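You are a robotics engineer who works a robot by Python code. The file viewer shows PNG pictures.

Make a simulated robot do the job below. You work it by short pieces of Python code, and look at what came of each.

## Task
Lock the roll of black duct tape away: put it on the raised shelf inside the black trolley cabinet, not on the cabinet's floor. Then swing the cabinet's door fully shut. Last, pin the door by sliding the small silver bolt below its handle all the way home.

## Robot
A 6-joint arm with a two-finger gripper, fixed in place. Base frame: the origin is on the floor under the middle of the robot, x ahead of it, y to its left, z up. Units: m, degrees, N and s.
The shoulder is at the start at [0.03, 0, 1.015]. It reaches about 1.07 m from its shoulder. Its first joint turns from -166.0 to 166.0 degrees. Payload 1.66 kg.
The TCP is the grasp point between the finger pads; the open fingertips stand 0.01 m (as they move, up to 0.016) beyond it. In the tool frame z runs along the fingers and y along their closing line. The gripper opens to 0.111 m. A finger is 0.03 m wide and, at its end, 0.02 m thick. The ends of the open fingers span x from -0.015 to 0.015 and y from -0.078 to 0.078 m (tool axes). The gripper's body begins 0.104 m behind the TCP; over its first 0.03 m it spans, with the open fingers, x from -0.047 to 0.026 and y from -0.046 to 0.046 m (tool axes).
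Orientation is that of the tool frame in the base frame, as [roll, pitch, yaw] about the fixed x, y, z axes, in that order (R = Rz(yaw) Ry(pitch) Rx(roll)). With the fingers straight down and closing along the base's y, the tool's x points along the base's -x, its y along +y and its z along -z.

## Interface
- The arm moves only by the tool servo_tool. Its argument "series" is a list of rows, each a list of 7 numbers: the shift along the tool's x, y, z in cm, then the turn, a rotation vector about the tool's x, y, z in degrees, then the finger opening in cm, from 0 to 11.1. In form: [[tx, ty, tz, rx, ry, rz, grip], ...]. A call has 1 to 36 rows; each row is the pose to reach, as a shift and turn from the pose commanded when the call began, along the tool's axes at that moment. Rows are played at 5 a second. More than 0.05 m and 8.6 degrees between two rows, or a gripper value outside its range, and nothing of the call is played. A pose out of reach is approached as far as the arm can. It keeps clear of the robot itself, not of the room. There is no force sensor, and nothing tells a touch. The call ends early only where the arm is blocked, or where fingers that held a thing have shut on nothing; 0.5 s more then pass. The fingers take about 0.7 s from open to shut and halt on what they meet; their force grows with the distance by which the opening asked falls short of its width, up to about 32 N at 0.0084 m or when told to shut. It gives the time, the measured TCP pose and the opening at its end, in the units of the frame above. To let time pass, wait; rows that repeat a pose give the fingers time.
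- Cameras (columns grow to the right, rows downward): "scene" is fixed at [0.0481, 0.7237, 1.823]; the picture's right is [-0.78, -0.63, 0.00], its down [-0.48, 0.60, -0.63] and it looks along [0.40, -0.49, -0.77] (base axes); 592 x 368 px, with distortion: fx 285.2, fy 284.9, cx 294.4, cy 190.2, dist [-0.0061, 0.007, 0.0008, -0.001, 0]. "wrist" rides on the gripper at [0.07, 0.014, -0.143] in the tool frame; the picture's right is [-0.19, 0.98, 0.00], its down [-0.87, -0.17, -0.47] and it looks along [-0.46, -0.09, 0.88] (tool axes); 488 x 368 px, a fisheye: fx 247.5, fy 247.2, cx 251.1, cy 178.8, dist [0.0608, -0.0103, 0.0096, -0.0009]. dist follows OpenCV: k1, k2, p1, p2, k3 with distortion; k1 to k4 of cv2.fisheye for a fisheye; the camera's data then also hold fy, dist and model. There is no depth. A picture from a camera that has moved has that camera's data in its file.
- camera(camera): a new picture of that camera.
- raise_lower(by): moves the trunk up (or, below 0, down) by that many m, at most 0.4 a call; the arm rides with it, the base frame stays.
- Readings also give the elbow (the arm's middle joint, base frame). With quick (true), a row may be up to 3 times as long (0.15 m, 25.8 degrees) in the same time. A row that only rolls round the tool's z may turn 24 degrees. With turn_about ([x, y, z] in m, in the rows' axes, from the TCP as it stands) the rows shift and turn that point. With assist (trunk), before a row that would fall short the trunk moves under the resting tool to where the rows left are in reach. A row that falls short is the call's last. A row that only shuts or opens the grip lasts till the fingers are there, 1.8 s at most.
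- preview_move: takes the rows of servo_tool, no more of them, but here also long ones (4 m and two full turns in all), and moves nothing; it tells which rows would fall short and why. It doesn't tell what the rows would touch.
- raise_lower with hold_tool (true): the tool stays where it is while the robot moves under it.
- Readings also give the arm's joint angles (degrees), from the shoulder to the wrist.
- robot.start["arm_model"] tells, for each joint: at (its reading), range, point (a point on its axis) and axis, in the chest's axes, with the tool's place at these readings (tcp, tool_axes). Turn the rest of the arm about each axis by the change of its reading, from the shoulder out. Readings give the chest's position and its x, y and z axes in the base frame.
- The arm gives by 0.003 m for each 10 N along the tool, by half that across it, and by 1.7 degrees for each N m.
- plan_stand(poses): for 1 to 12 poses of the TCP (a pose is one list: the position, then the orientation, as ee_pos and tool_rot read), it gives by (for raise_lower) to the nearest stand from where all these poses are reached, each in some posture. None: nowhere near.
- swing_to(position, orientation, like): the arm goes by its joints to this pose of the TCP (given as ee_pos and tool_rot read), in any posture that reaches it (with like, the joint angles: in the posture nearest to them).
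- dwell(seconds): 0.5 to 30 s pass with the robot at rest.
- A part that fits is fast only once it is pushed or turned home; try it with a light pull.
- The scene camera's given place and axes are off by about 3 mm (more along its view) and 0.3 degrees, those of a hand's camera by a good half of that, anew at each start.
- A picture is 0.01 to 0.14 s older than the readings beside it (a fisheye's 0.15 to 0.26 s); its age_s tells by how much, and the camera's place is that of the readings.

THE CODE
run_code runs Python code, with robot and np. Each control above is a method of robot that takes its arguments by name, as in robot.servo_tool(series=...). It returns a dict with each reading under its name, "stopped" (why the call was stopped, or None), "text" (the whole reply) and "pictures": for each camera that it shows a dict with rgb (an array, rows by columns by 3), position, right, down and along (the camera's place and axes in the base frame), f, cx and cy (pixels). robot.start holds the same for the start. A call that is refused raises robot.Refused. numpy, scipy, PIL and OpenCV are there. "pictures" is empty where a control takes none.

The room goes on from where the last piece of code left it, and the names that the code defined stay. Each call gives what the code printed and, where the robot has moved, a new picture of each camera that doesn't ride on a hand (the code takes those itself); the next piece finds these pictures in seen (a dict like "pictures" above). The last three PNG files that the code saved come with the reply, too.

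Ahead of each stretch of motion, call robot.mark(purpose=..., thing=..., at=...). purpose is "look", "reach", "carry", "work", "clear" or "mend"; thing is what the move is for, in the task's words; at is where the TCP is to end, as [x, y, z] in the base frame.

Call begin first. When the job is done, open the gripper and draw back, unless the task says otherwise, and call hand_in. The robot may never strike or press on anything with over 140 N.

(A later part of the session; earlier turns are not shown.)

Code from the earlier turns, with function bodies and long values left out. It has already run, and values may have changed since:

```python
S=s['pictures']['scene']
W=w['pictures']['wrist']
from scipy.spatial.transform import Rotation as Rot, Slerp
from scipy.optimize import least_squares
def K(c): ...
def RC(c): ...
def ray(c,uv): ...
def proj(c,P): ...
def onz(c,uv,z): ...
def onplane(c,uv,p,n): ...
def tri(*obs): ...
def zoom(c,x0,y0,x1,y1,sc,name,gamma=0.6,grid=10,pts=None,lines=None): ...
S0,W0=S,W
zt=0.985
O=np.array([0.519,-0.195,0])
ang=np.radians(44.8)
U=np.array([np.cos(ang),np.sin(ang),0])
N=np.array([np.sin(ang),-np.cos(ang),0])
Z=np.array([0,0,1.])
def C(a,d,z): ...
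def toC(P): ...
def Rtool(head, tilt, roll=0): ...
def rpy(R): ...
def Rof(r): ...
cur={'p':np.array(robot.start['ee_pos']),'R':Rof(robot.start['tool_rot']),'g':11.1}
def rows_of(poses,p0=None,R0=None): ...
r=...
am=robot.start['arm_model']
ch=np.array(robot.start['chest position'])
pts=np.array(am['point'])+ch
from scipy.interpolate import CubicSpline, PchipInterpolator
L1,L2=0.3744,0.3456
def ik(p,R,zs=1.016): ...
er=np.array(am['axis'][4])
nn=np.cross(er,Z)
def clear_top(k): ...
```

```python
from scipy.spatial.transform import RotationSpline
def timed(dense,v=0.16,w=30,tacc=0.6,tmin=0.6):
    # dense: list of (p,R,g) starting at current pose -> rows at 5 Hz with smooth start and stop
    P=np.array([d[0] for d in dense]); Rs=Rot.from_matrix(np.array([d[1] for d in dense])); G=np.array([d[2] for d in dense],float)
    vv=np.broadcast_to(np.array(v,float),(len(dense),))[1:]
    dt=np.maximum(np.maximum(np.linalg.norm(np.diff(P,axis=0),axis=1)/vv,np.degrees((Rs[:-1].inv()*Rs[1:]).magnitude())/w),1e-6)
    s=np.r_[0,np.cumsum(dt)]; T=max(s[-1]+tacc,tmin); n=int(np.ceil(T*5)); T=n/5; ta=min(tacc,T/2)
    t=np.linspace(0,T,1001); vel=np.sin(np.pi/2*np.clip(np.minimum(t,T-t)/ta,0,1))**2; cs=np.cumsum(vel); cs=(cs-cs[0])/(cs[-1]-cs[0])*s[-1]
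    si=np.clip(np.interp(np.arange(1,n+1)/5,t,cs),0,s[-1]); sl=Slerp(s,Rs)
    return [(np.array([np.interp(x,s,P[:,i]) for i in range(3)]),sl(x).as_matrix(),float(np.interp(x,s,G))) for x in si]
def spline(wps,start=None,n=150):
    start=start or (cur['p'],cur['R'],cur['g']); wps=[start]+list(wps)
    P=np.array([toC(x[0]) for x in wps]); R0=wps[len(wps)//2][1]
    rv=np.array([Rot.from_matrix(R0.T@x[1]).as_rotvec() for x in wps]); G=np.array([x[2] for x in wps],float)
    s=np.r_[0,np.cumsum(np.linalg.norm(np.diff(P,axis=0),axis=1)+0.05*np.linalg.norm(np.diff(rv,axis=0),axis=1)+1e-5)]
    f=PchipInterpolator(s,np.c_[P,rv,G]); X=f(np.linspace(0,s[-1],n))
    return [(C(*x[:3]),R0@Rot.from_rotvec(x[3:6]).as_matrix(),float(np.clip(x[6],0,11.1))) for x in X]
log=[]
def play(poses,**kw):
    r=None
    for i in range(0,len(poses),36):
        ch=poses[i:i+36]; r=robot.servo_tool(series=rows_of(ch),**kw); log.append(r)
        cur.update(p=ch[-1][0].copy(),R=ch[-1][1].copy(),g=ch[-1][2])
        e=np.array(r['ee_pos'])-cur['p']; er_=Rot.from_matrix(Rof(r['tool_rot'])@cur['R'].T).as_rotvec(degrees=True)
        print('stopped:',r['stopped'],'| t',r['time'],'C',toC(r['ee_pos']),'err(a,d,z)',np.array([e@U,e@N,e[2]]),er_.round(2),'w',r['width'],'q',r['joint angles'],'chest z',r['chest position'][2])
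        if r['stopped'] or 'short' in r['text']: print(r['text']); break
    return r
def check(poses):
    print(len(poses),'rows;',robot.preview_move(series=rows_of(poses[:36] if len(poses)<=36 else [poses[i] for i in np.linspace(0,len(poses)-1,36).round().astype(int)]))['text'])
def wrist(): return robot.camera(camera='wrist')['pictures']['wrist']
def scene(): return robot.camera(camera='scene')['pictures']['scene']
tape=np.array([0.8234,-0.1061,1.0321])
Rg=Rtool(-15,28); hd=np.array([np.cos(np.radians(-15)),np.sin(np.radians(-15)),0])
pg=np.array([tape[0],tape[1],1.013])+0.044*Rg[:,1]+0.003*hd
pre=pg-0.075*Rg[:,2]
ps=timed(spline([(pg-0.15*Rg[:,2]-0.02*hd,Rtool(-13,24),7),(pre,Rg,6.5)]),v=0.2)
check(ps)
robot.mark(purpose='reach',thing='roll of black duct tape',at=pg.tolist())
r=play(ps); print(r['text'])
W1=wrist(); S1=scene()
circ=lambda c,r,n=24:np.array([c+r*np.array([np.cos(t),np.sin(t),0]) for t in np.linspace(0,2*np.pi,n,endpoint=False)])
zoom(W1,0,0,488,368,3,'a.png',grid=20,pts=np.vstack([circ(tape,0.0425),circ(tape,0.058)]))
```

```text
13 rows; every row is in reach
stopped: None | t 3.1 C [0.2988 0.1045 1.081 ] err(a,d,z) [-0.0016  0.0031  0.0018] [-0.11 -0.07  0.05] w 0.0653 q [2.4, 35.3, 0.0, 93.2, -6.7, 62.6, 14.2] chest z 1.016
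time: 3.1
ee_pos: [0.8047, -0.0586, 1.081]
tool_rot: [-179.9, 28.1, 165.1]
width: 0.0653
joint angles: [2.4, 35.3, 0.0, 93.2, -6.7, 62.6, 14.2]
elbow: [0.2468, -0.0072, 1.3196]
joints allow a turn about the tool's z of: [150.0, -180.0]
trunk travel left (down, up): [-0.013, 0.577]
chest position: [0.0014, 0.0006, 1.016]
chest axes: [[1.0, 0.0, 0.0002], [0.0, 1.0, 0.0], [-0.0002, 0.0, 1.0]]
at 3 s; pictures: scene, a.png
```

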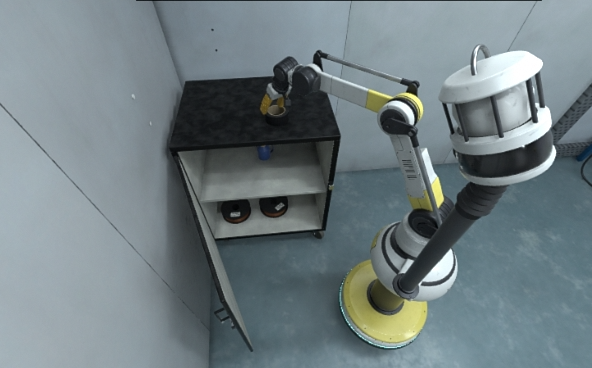

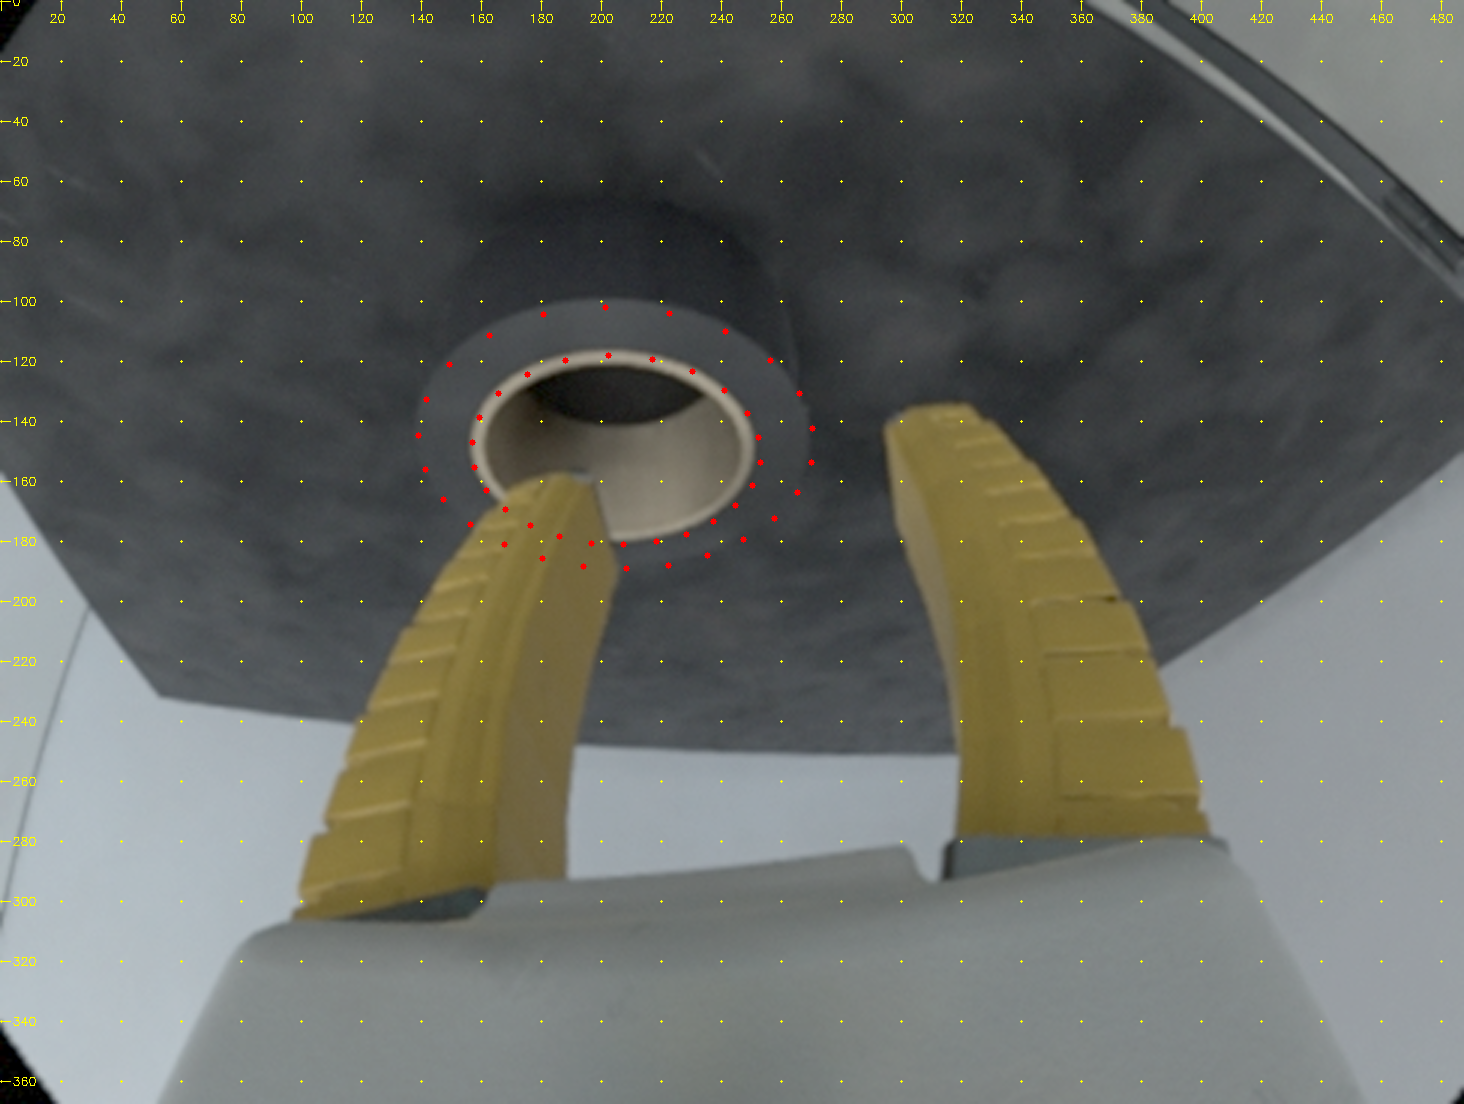

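```python
from scipy.ndimage import map_coordinates
def ridge(c,cen,r,angs):
    g=c['rgb'].astype(float).mean(2); out=[]
    for t in angs:
        rr=np.linspace(r-0.006,r+0.006,61); uv=proj(c,cen+np.outer(rr,[np.cos(t),np.sin(t),0]))
        I=map_coordinates(g,[uv[:,1],uv[:,0]],order=3); out.append(uv[np.argmin(np.gradient(I))])
    return np.array(out)
angs=np.linspace(0,2*np.pi,48,endpoint=False)
obs=[(c,ridge(c,tape,0.0425,angs)) for c in (S0,W0,W1)]
obs[2]=(W1,np.array([u for u in obs[2][1] if not(u[0]<208 and u[1]>160)]))
def res(x):
    return np.concatenate([[ (np.linalg.norm(onz(c,u,x[2])[:2]-x[:2])-x[3])/np.linalg.norm(c['position']-x[:3]) for u in uv] for c,uv in obs])
f=least_squares(res,[*tape,0.0425],loss='soft_l1',f_scale=0.002); print(f.x)
for c,uv in obs:
    Q=np.array([onz(c,u,f.x[2])[:2] for u in uv]); print(least_squares(lambda x:np.linalg.norm(Q-x[:2],axis=1)-x[2],[.82,-.1,.04]).x)
for z in (0.98,0.985,0.99): print(z,np.linalg.norm(onz(W1,(207,141),z)[:2]-f.x[:2]),np.linalg.norm(onz(W1,(203,66),z)[:2]-f.x[:2]))
print('inner r',np.linalg.norm(onz(W1,(204,121.3),f.x[2])[:2]-f.x[:2]),np.linalg.norm(onz(W1,(247,148),f.x[2])[:2]-f.x[:2]),'outer',np.linalg.norm(onz(W1,(203,99),f.x[2])[:2]-f.x[:2]))
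print('BR',tri((S0,(320.5,73.6)),(W1,(52.5,231.7))))
Rm=Rof(r['tool_rot']); print(Rm.T@(W1['position']-r['ee_pos']), Rof(robot.start['tool_rot']).T@(W0['position']-robot.start['ee_pos']))
print(cur['p'],r['ee_pos'])
```

```text
[ 0.8225 -0.1068  1.0309  0.042 ]
[ 0.8261 -0.1091  0.0437]
[ 0.8249 -0.1069  0.0428]
[ 0.822  -0.1066  0.0418]
0.98 0.03891003994637781 0.05665587451210261
0.985 0.03357534318171959 0.05952588918331988
0.99 0.028245187218648934 0.06239801229474885
inner r 0.03777644655992714 0.03832908659010104 outer 0.059242694491893434
BR (array([ 0.9009, -0.5802,  0.985 ]), [[0.1, 0.2], [0.2, 0.4]])
[ 0.0701  0.0144 -0.1428] [ 0.0685  0.0139 -0.1436]
[ 0.8037 -0.0553  1.0792] [0.8047, -0.0586, 1.081]
at 3 s; pictures: none, as the robot has not moved
```

```python
tape=np.array([0.8225,-0.1068,1.031])
pg=np.array([tape[0],tape[1],1.010])+0.046*Rg[:,1]+0.003*hd
ps=timed(spline([(pg,Rg,6.0)]),v=0.1)
r=play(ps)
W2=wrist()
zoom(W2,0,0,488,368,3,'a.png',grid=20,pts=np.vstack([circ(tape,0.042)]))
if not r['stopped'] and np.linalg.norm(np.array(r['ee_pos'])-pg)<0.005:
    r=play([(pg,Rg,0)])
    W3=wrist()
    zoom(W3,0,0,488,368,3,'b.png',grid=20,pts=np.vstack([circ(tape,0.042)]))
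```

```text
stopped: None | t 5.1 C [0.3177 0.1324 1.0115] err(a,d,z) [-0.0011  0.0017  0.0015] [-0.11 -0.07  0.05] w 0.0598 q [2.9, 42.7, 0.0, 99.9, -6.4, 62.5, 13.6] chest z 1.016
stopped: None | t 6.3 C [0.3172 0.1325 1.0111] err(a,d,z) [-0.0015  0.0018  0.0011] [ 0.12 -0.24  0.09] w 0.0146 q [2.9, 42.7, 0.0, 99.8, -6.2, 62.5, 13.5] chest z 1.016
at 6 s; pictures: scene, a.png, b.png
```

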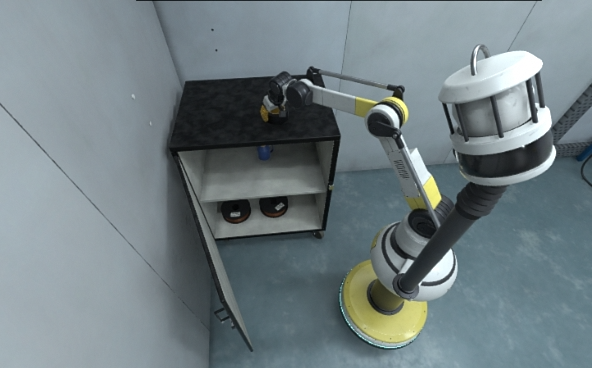

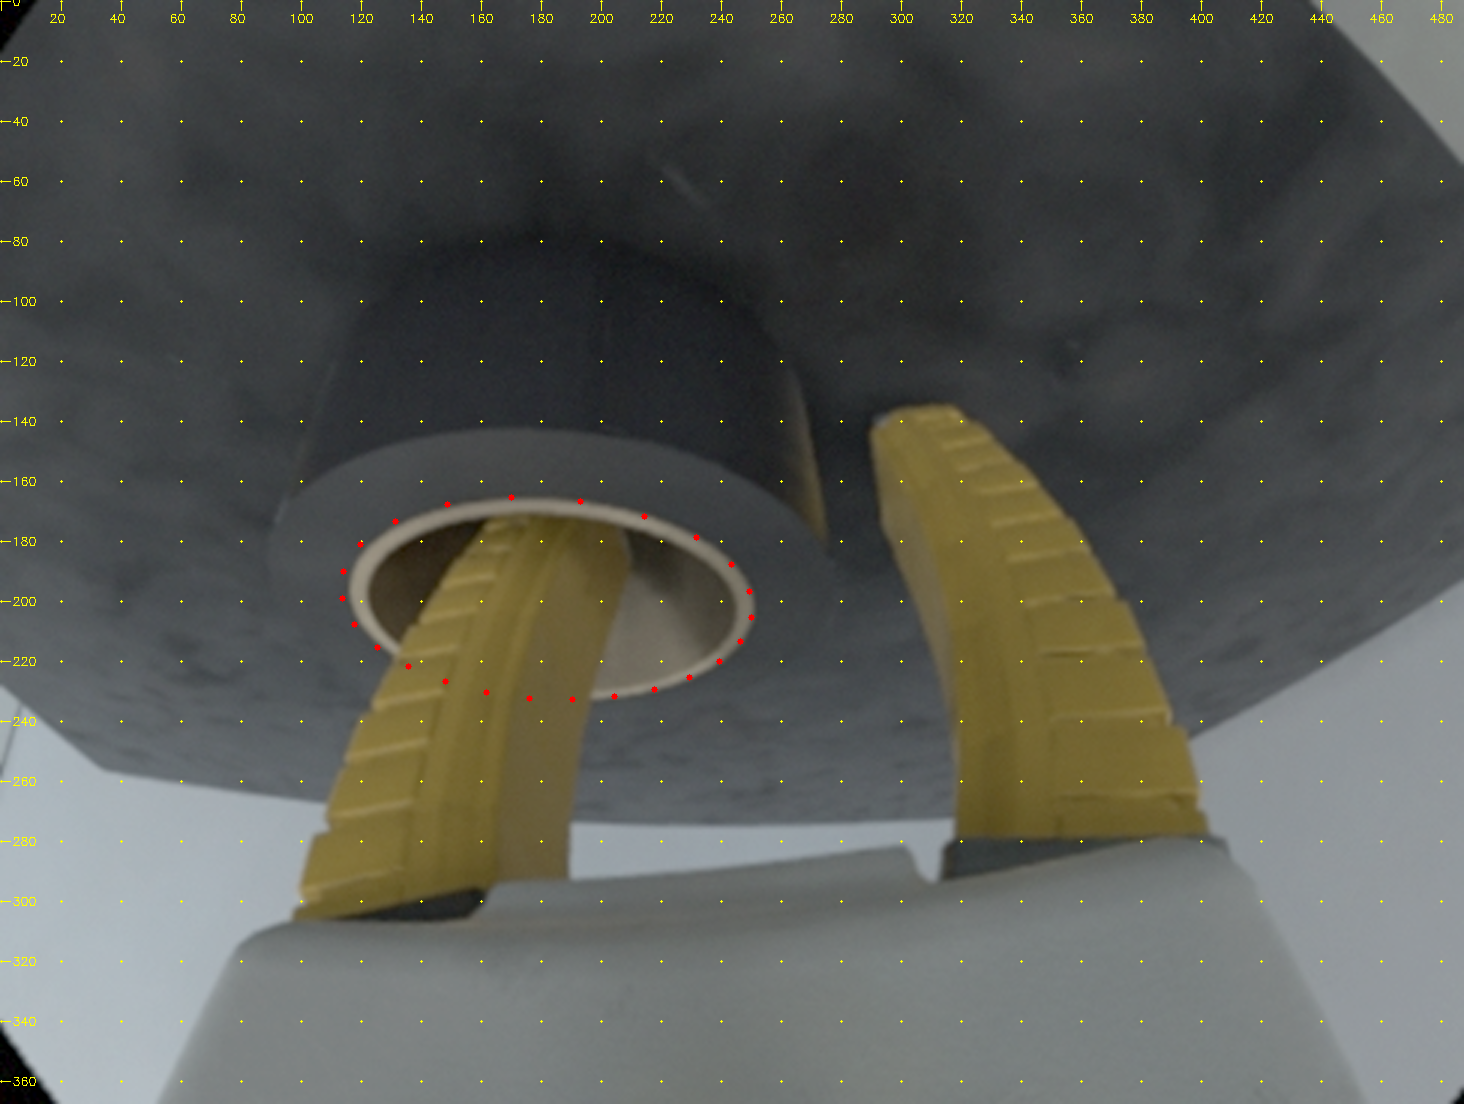

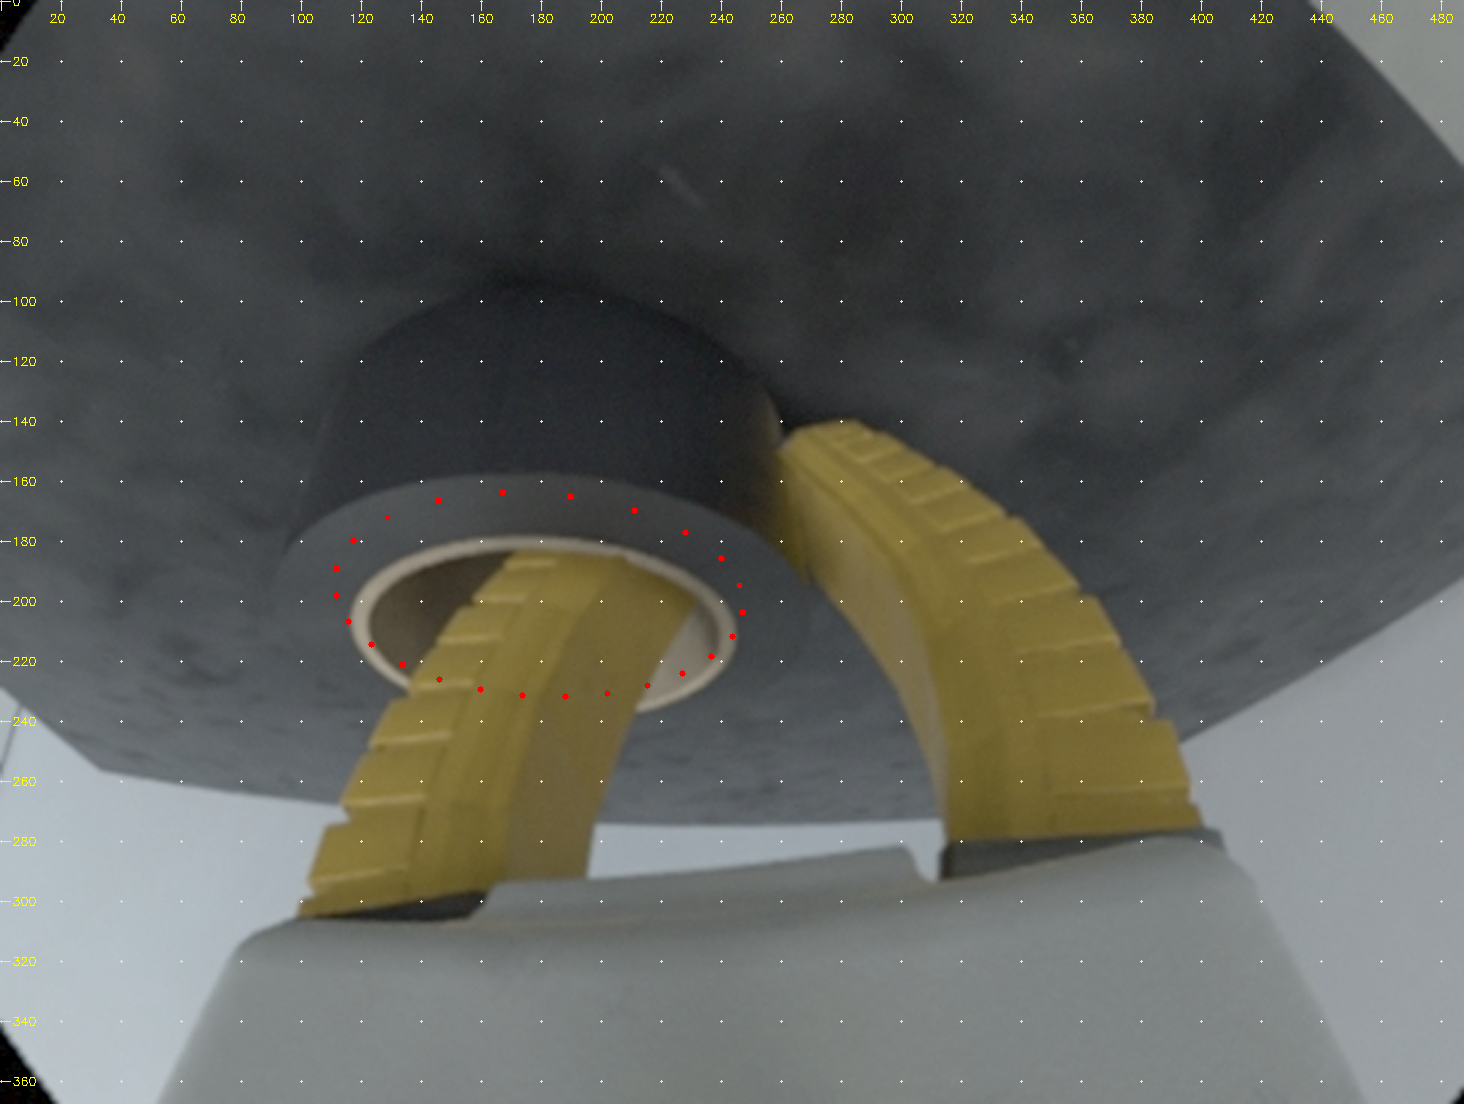

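```python
cg=toC(pg); print(cg)
robot.mark(purpose='carry',thing='roll of black duct tape',at=C(0.28,0.10,0.598).tolist())
ps=timed(spline([(C(cg[0],cg[1]-0.004,1.032),Rg,0),(C(cg[0],cg[1]-0.04,1.06),Rg,0)]),v=0.1)
r=play(ps)
W4=wrist(); S4=scene()
zoom(W4,0,0,488,368,3,'a.png',grid=20)
zoom(S4,230,60,350,160,9,'b.png')
```

```text
[0.3188 0.1307 1.01  ]
stopped: None | t 8.0 C [0.3189 0.0913 1.0595] err(a,d,z) [ 0.0001  0.0006 -0.0005] [ 0.09 -0.34  0.09] w 0.0141 q [0.4, 36.2, 0.0, 96.1, -7.5, 62.7, 16.4] chest z 1.016
at 8 s; pictures: scene, a.png, b.png
```

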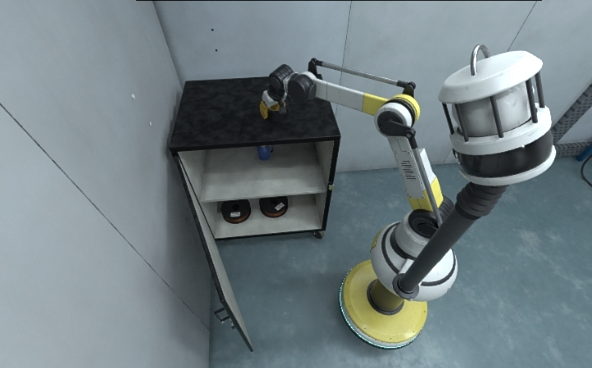

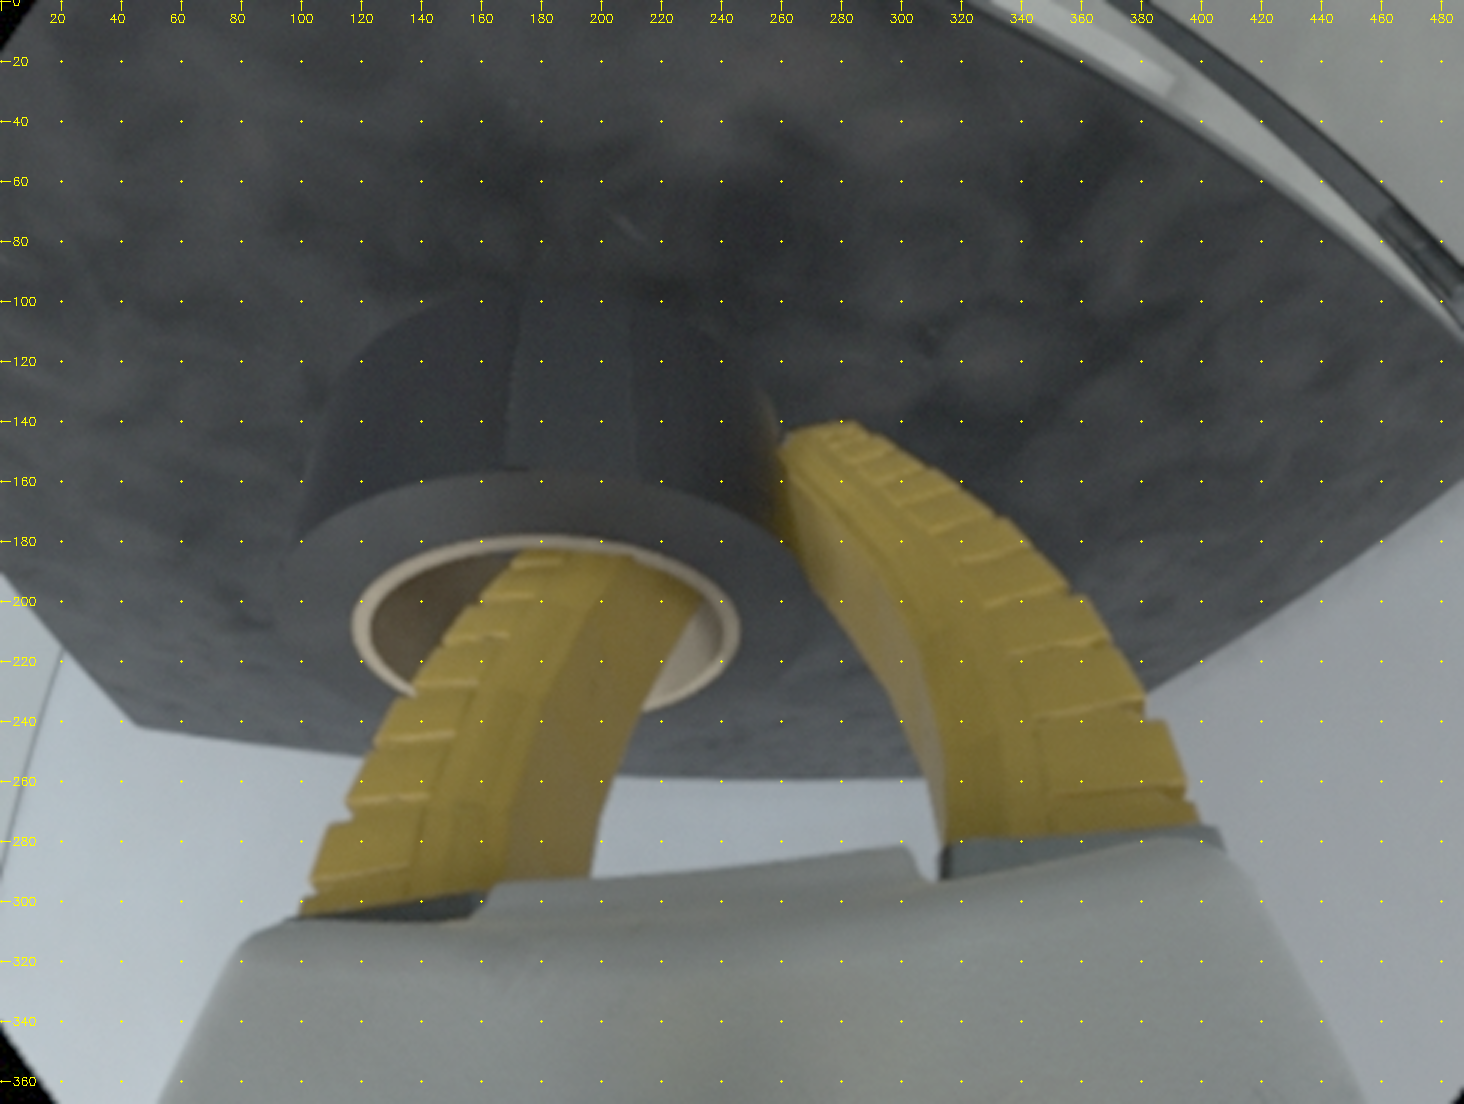

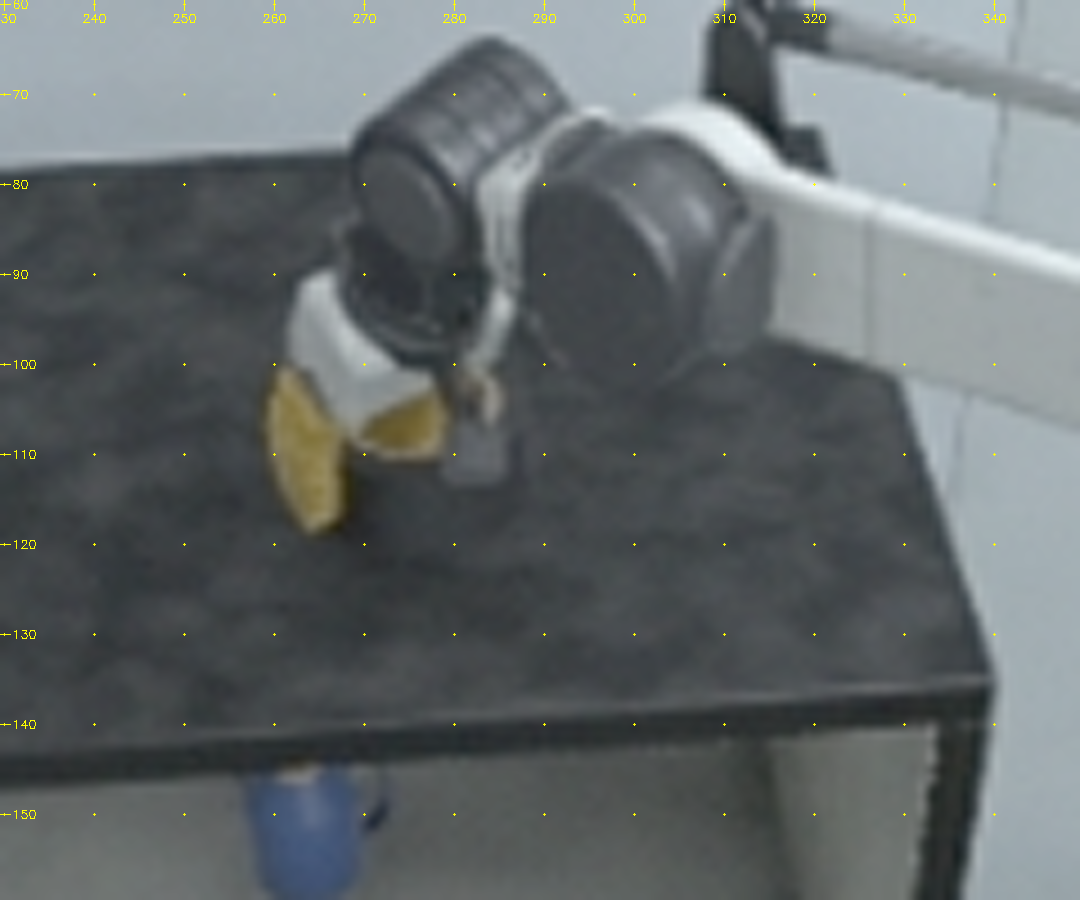

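```python
dense=spline([(C(0.32,-0.06,1.062),Rg,0),(C(0.32,-0.12,1.03),Rg,0),(C(0.32,-0.138,0.96),Rg,0),(C(0.315,-0.12,0.85),Rg,0),(C(0.30,-0.06,0.70),Rg,0)])
ps=timed(dense,v=0.17)
check(ps)
for p,R,g in ps[::2]:
    k=ik(p,R); print(toC(p),k['q'].round(0),clear_top(k))
r=play(ps)
W5=wrist(); S5=scene()
zoom(W5,0,0,488,368,3,'a.png',gamma=0.9,grid=20,lines=[(C(0.027,0.02,0.57),C(0.73,0.02,0.57)),(C(0.027,0.02,0.57),C(0.027,0.52,0.57)),(C(0.73,0.02,0.57),C(0.73,0.52,0.57))])
zoom(W5,0,0,488,368,3,'b.png',gamma=1.0,grid=20)
```

```text
20 rows; every row is in reach
[0.3188 0.0878 1.0601] [ 0. 36.  0. 96. -8. 63. 17.] [0.3077 0.3901 0.2962]
[0.3194 0.0403 1.0614] [ -3.  30.   0. 100.  -9.  63.  20.] [0.3235 0.403  0.3033]
[ 0.3199 -0.0266  1.062 ] [ -8.  24.   0. 103. -12.  64.  25.] [0.3523 0.4265 0.3241]
[ 0.32   -0.0919  1.0528] [-13.  19.   0. 106. -14.  66.  31.] [0.379  0.4471 0.3473]
[ 0.32   -0.1314  1.002 ] [-17.  19.   0. 115. -16.  66.  35.] [0.3672 0.4272 0.3328]
[ 0.3196 -0.1367  0.9358] [-17.  23.   0. 126. -16.  67.  36.] [0.3321 0.383  0.2935]
[ 0.3163 -0.1247  0.8702] [-16.  31.   0. 136. -15.  66.  34.] [0.2941 0.3342 0.2497]
[ 0.3117 -0.1075  0.8058] [-14.  39.   0. 144. -15.  66.  32.] [0.2632 0.2891 0.213 ]
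[ 0.3055 -0.0826  0.744 ] [-12.  48.   0. 151. -13.  65.  29.] [0.2389 0.2475 0.184 ]
[ 0.3003 -0.0613  0.7024] [ -9.  54.   0. 155. -12.  65.  27.] [0.2233 0.2219 0.1663]
stopped: None | t 12.5 C [ 0.3013 -0.0585  0.701 ] err(a,d,z) [0.0013 0.0015 0.001 ] [-0.  -0.   0.1] w 0.0134 q [-9.2, 54.6, 0.0, 154.1, -12.3, 64.6, 26.9] chest z 1.016
at 12 s; pictures: scene, a.png, b.png
```

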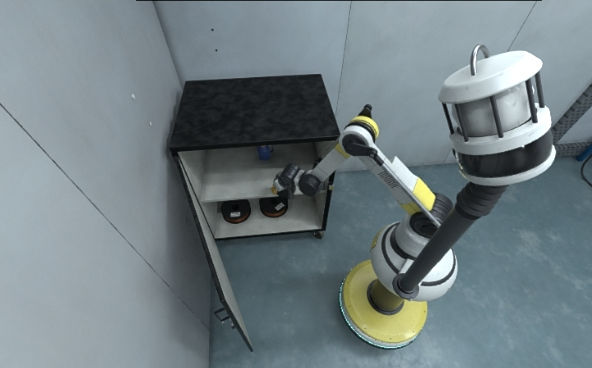

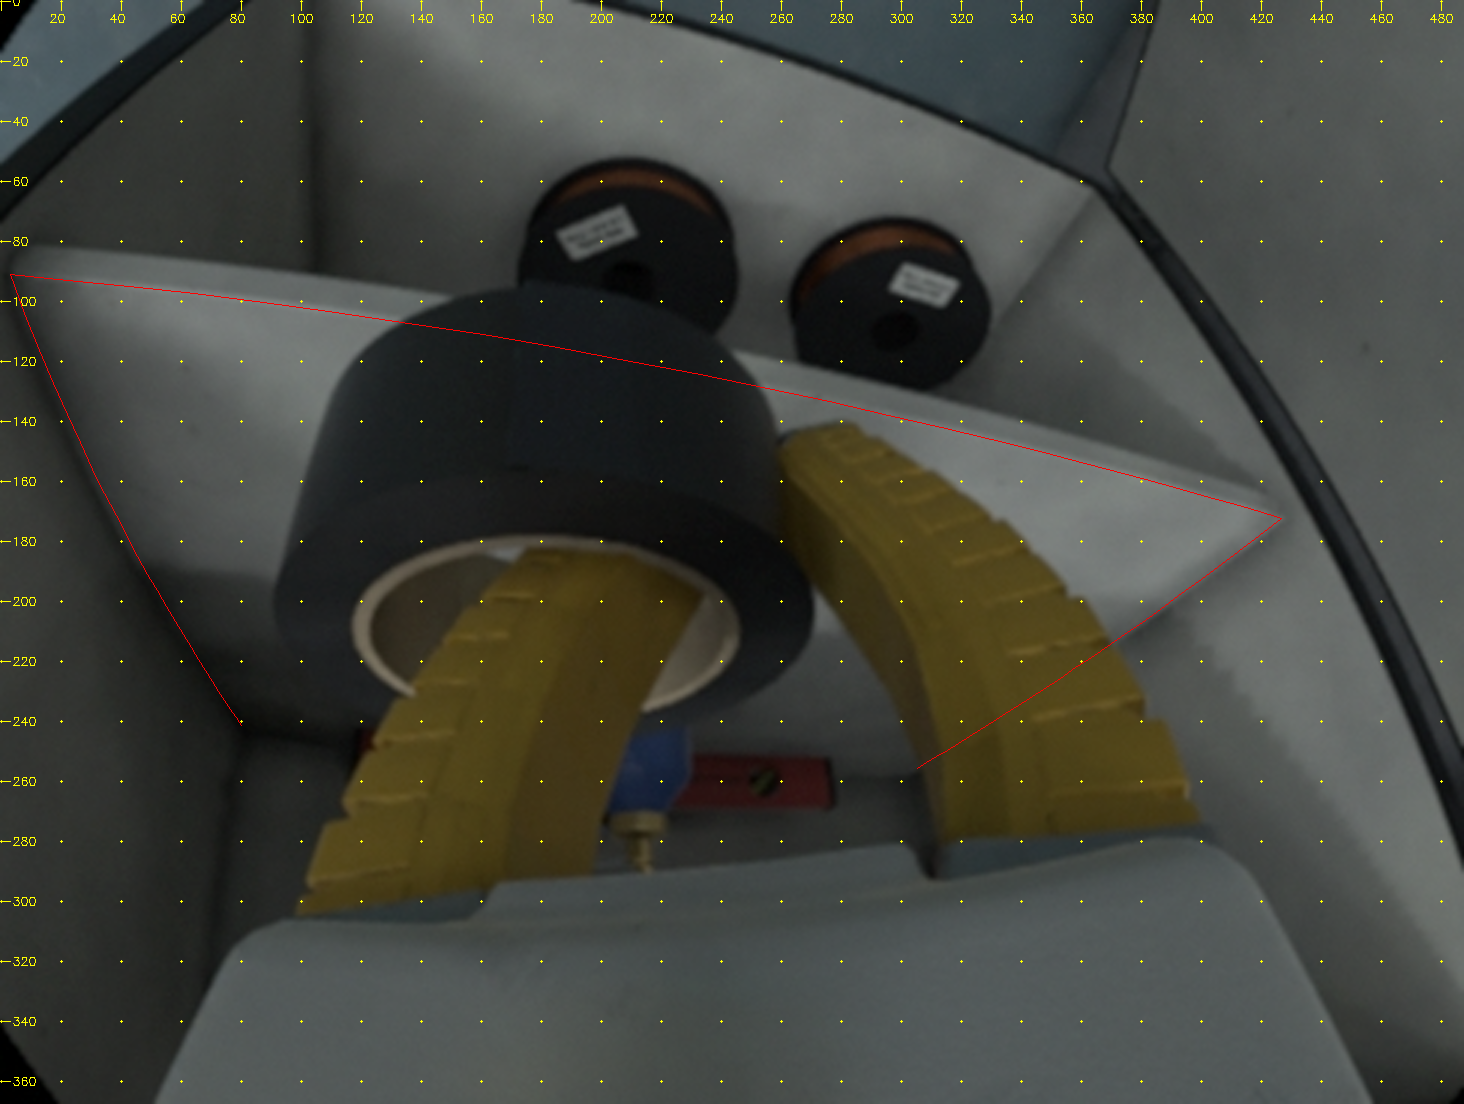

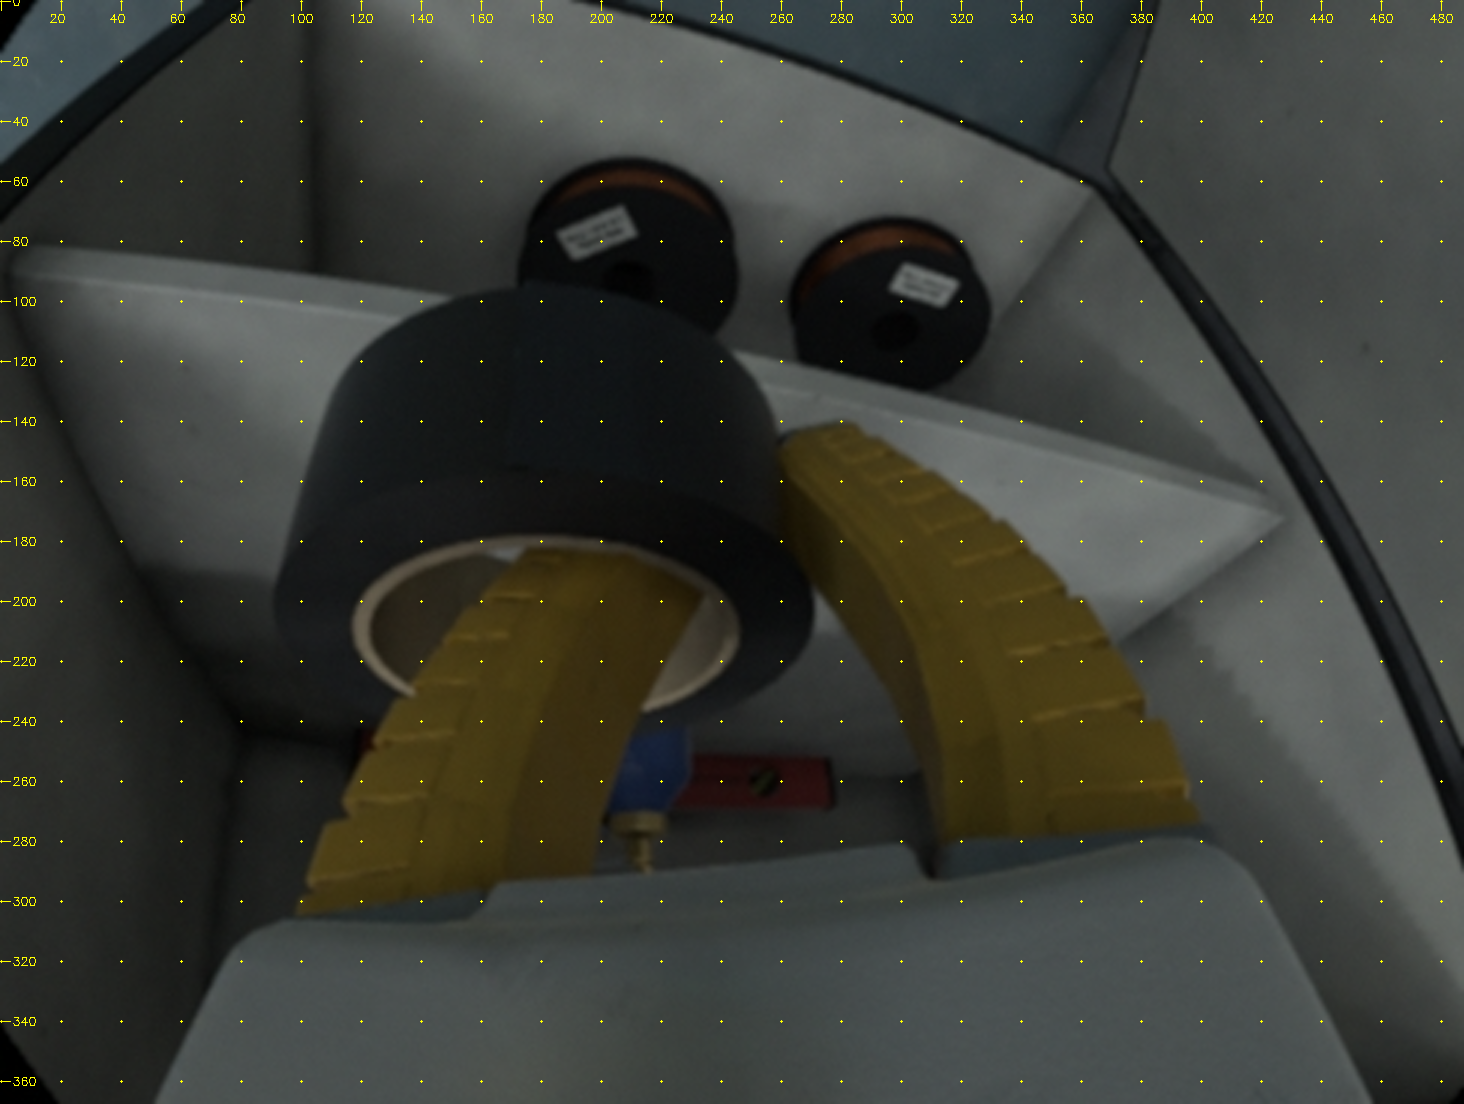

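```python
for a,b in [((200,200.5),(428.5,172.3)),((325.5,190.5),(2,90))]:
    P,e=tri((S0,a),(W5,b)); print(toC(P),e)
pl=C(0.275,0.10,0.597)
dense=spline([(C(0.285,0.04,0.645),Rg,0),(C(0.276,0.095,0.618),Rg,0),(pl,Rg,0)])
v=np.interp([toC(x[0])[2] for x in dense],[0.597,0.615,0.65],[0.035,0.07,0.15])
ps=timed(dense,v=v)
check(ps); k=ik(pl,Rg); print(k['q'],clear_top(k))
r=play(ps)
W6=wrist(); S6=scene()
zoom(W6,0,0,488,368,3,'a.png',gamma=0.7,grid=20,lines=[(C(0.027,0.02,0.57),C(0.73,0.02,0.57)),(C(0.027,0.02,0.57),C(0.027,0.52,0.57)),(C(0.73,0.02,0.57),C(0.73,0.52,0.57))])
zoom(S6,220,110,350,220,9,'b.png')
```

```text
[0.7287 0.0163 0.5734] [[0.0, 0.1], [-0.1, 0.2]]
[0.0299 0.0148 0.5733] [[-0.0, -0.1], [0.0, -0.5]]
12 rows; every row is in reach
[  3.7924  74.9767   0.     148.7036  -5.9003  62.5794  12.6482] [0.1274 0.0921 0.1393]
stopped: None | t 15.1 C [0.2746 0.1014 0.6026] err(a,d,z) [-0.0004  0.0014  0.0056] [0.14 0.17 0.05] w 0.0154 q [3.8, 74.6, 0.0, 147.8, -5.7, 62.8, 12.6] chest z 1.0161
at 15 s; pictures: scene, a.png, b.png
```

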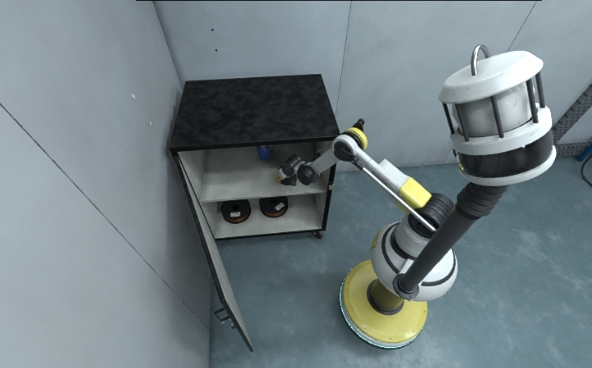

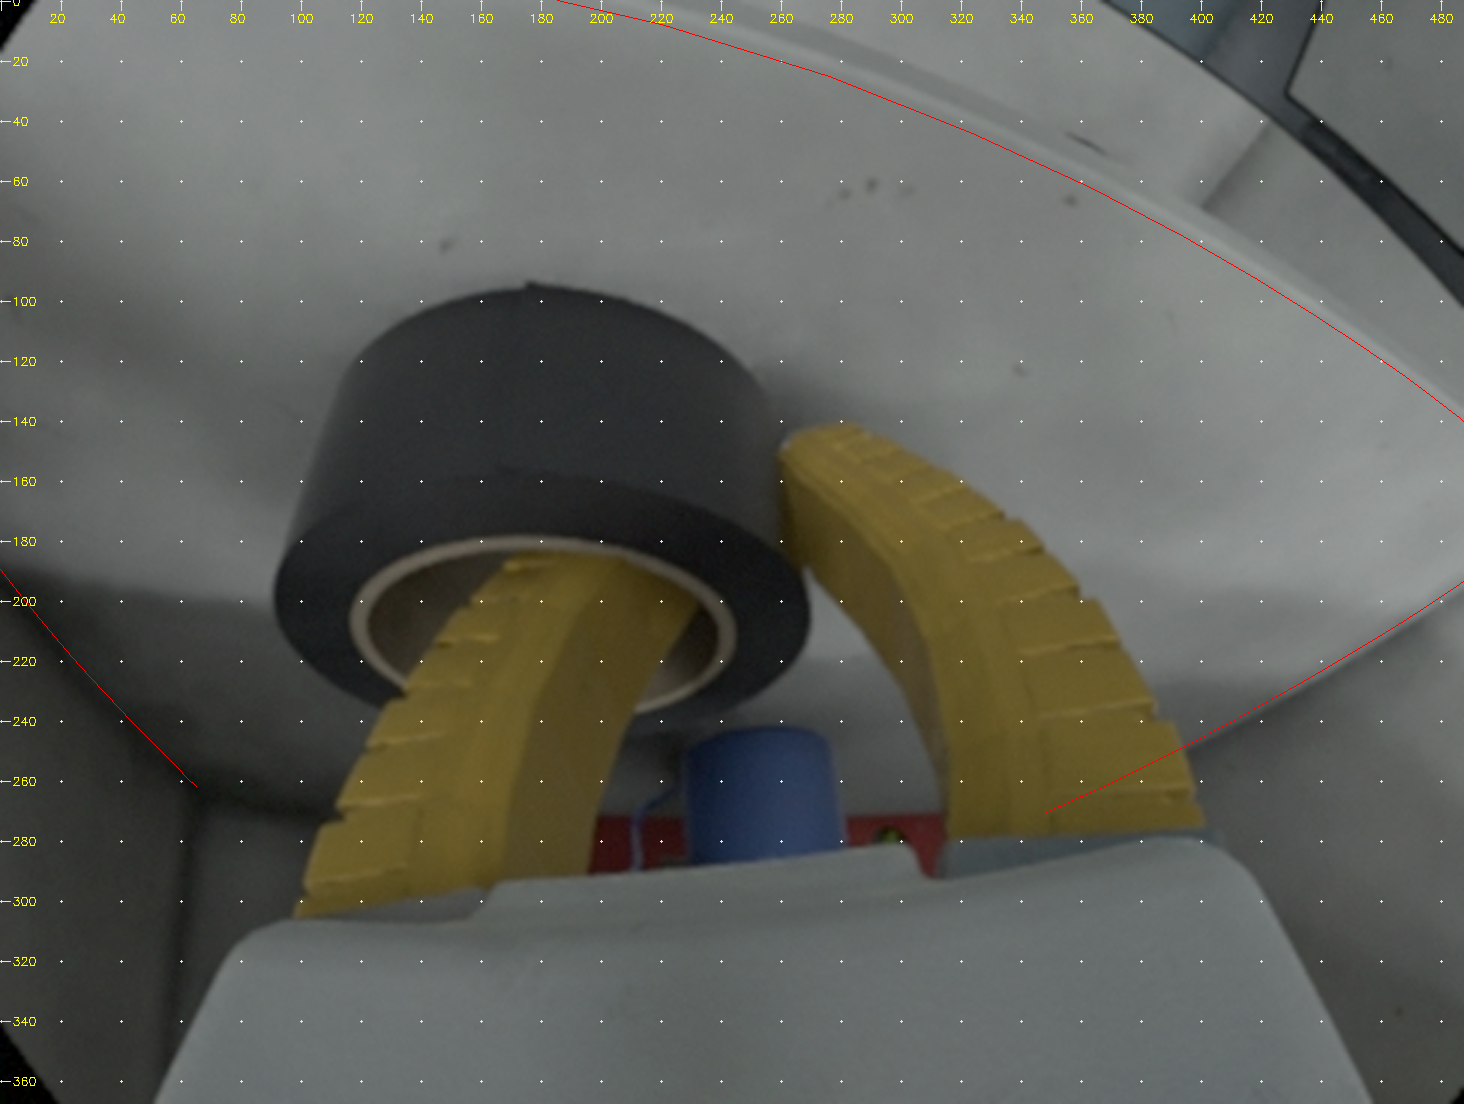

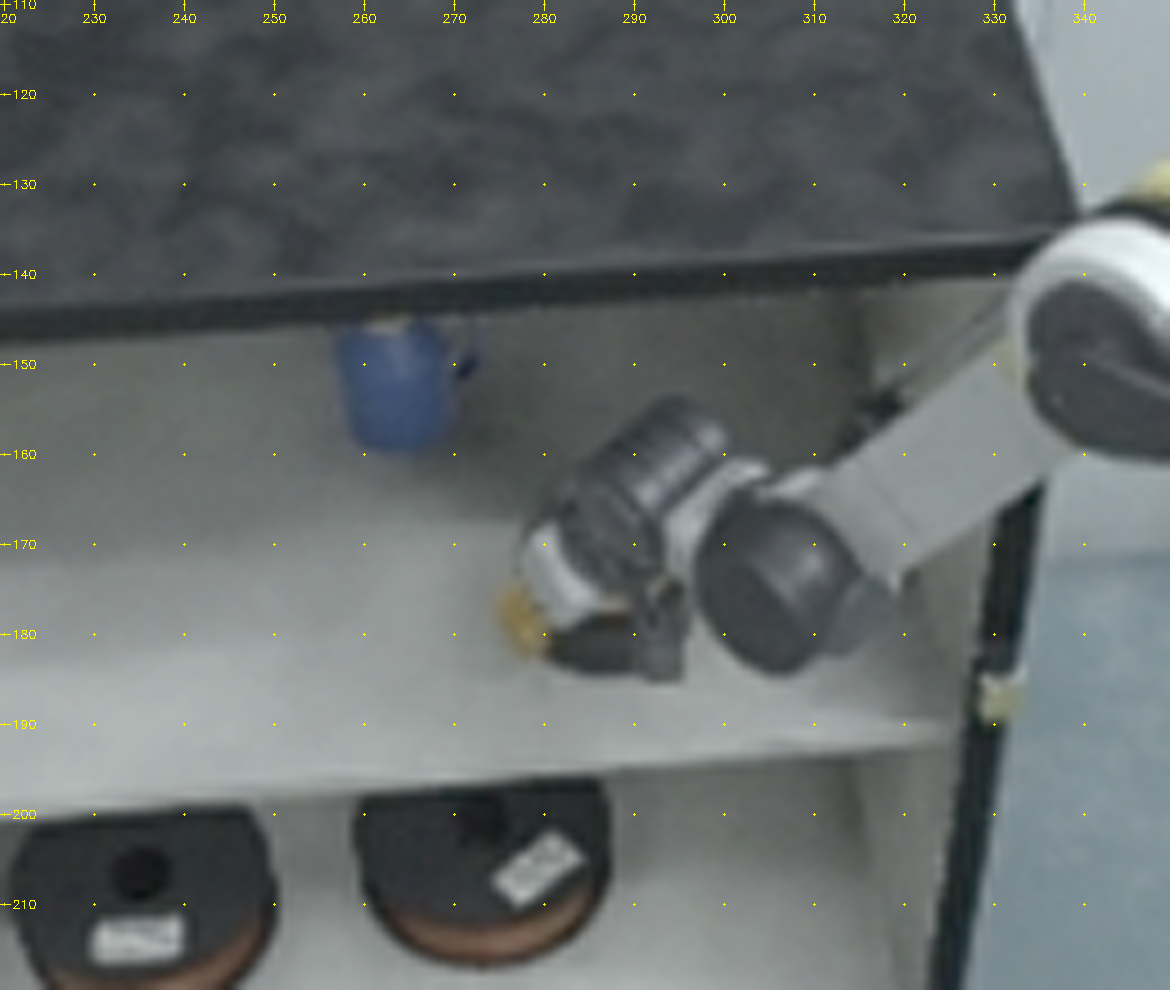

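```python
P,e=tri((W5,(368.3,56)),(W6,(429,30.5))); print('hinge bottom inner',toC(P),e)
for z in (0.175,0.185,0.195): print(z,toC(onz(W5,(368.3,56),z)),toC(onz(W6,(429,30.5),z)))
for z in (0.95,0.96,0.97): print(z,toC(onz(W0,(424,247),z)),toC(onz(S0,(178,156.5),z)),toC(onz(S0,(224.5,300),z)),toC(onz(S0,(220,302),z)))
print(toC([0.3937,0.6288,0.1837]))
h0=np.array([0.717,-0.03]); fe=np.array([0.4915,-0.675]); t=(fe-h0)/np.linalg.norm(fe-h0); no=np.array([-t[1],t[0]]); print(np.linalg.norm(fe-h0),np.degrees(np.arctan2(-t[1],-t[0])),no)
def dd(P): q=toC(P); return np.array([(q[:2]-h0)@t,(q[:2]-h0)@no,q[2]])
for z in (0.6,0.63,0.66): print('knob',dd(onz(S0,(222,322),z)),'guide',dd(onz(S0,(232.5,327),z)))
for z in (0.7,0.74,0.78,0.82,0.86,0.9): print('handle top',dd(onz(S0,(214.8,312.3),z)),'bot',dd(onz(S0,(221,320.3),z)))
zoom(W0,195,65,265,130,14,'a.png',gamma=0.7)
zoom(S0,315,170,350,205,26,'b.png',gamma=0.7,grid=5)
zoom(W5,330,20,488,290,4,'c.png',gamma=0.5,grid=20)
```

```text
hinge bottom inner [ 0.7145 -0.0265  0.1999] [[-0.0, -0.0], [0.0, -0.0]]
0.175 [ 0.734  -0.0202  0.175 ] [ 0.7391 -0.027   0.175 ]
0.185 [ 0.7261 -0.0227  0.185 ] [ 0.7292 -0.0268  0.185 ]
0.195 [ 0.7183 -0.0252  0.195 ] [ 0.7193 -0.0266  0.195 ]
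0.95 [ 0.7284 -0.0303  0.95  ] [ 0.7245 -0.0277  0.95  ] [ 0.4916 -0.6747  0.95  ] [ 0.5047 -0.6793  0.95  ]
0.96 [ 0.7131 -0.0325  0.96  ] [ 0.7198 -0.0387  0.96  ] [ 0.4895 -0.6783  0.96  ] [ 0.5025 -0.6828  0.96  ]
0.97 [ 0.6978 -0.0347  0.97  ] [ 0.715  -0.0496  0.97  ] [ 0.4875 -0.6818  0.97  ] [ 0.5003 -0.6862  0.97  ]
[ 0.4916 -0.6728  0.1837]
0.6832827013762313 70.72974028398335 [ 0.944 -0.33 ]
knob [0.6226 0.0606 0.6   ] guide [0.6587 0.0282 0.6   ]
knob [0.6327 0.0575 0.63  ] guide [0.6679 0.0259 0.63  ]
knob [0.6428 0.0544 0.66  ] guide [0.6771 0.0235 0.66  ]
handle top [0.6112 0.0651 0.7   ] bot [0.6489 0.0519 0.7   ]
handle top [0.6263 0.0604 0.74  ] bot [0.6626 0.0477 0.74  ]
handle top [0.6413 0.0557 0.78  ] bot [0.6763 0.0435 0.78  ]
handle top [0.6563 0.051  0.82  ] bot [0.69   0.0393 0.82  ]
handle top [0.6714 0.0463 0.86  ] bot [0.7037 0.0351 0.86  ]
handle top [0.6864 0.0417 0.9   ] bot [0.7174 0.0309 0.9   ]
at 15 s; pictures: a.png, b.png, c.png
```

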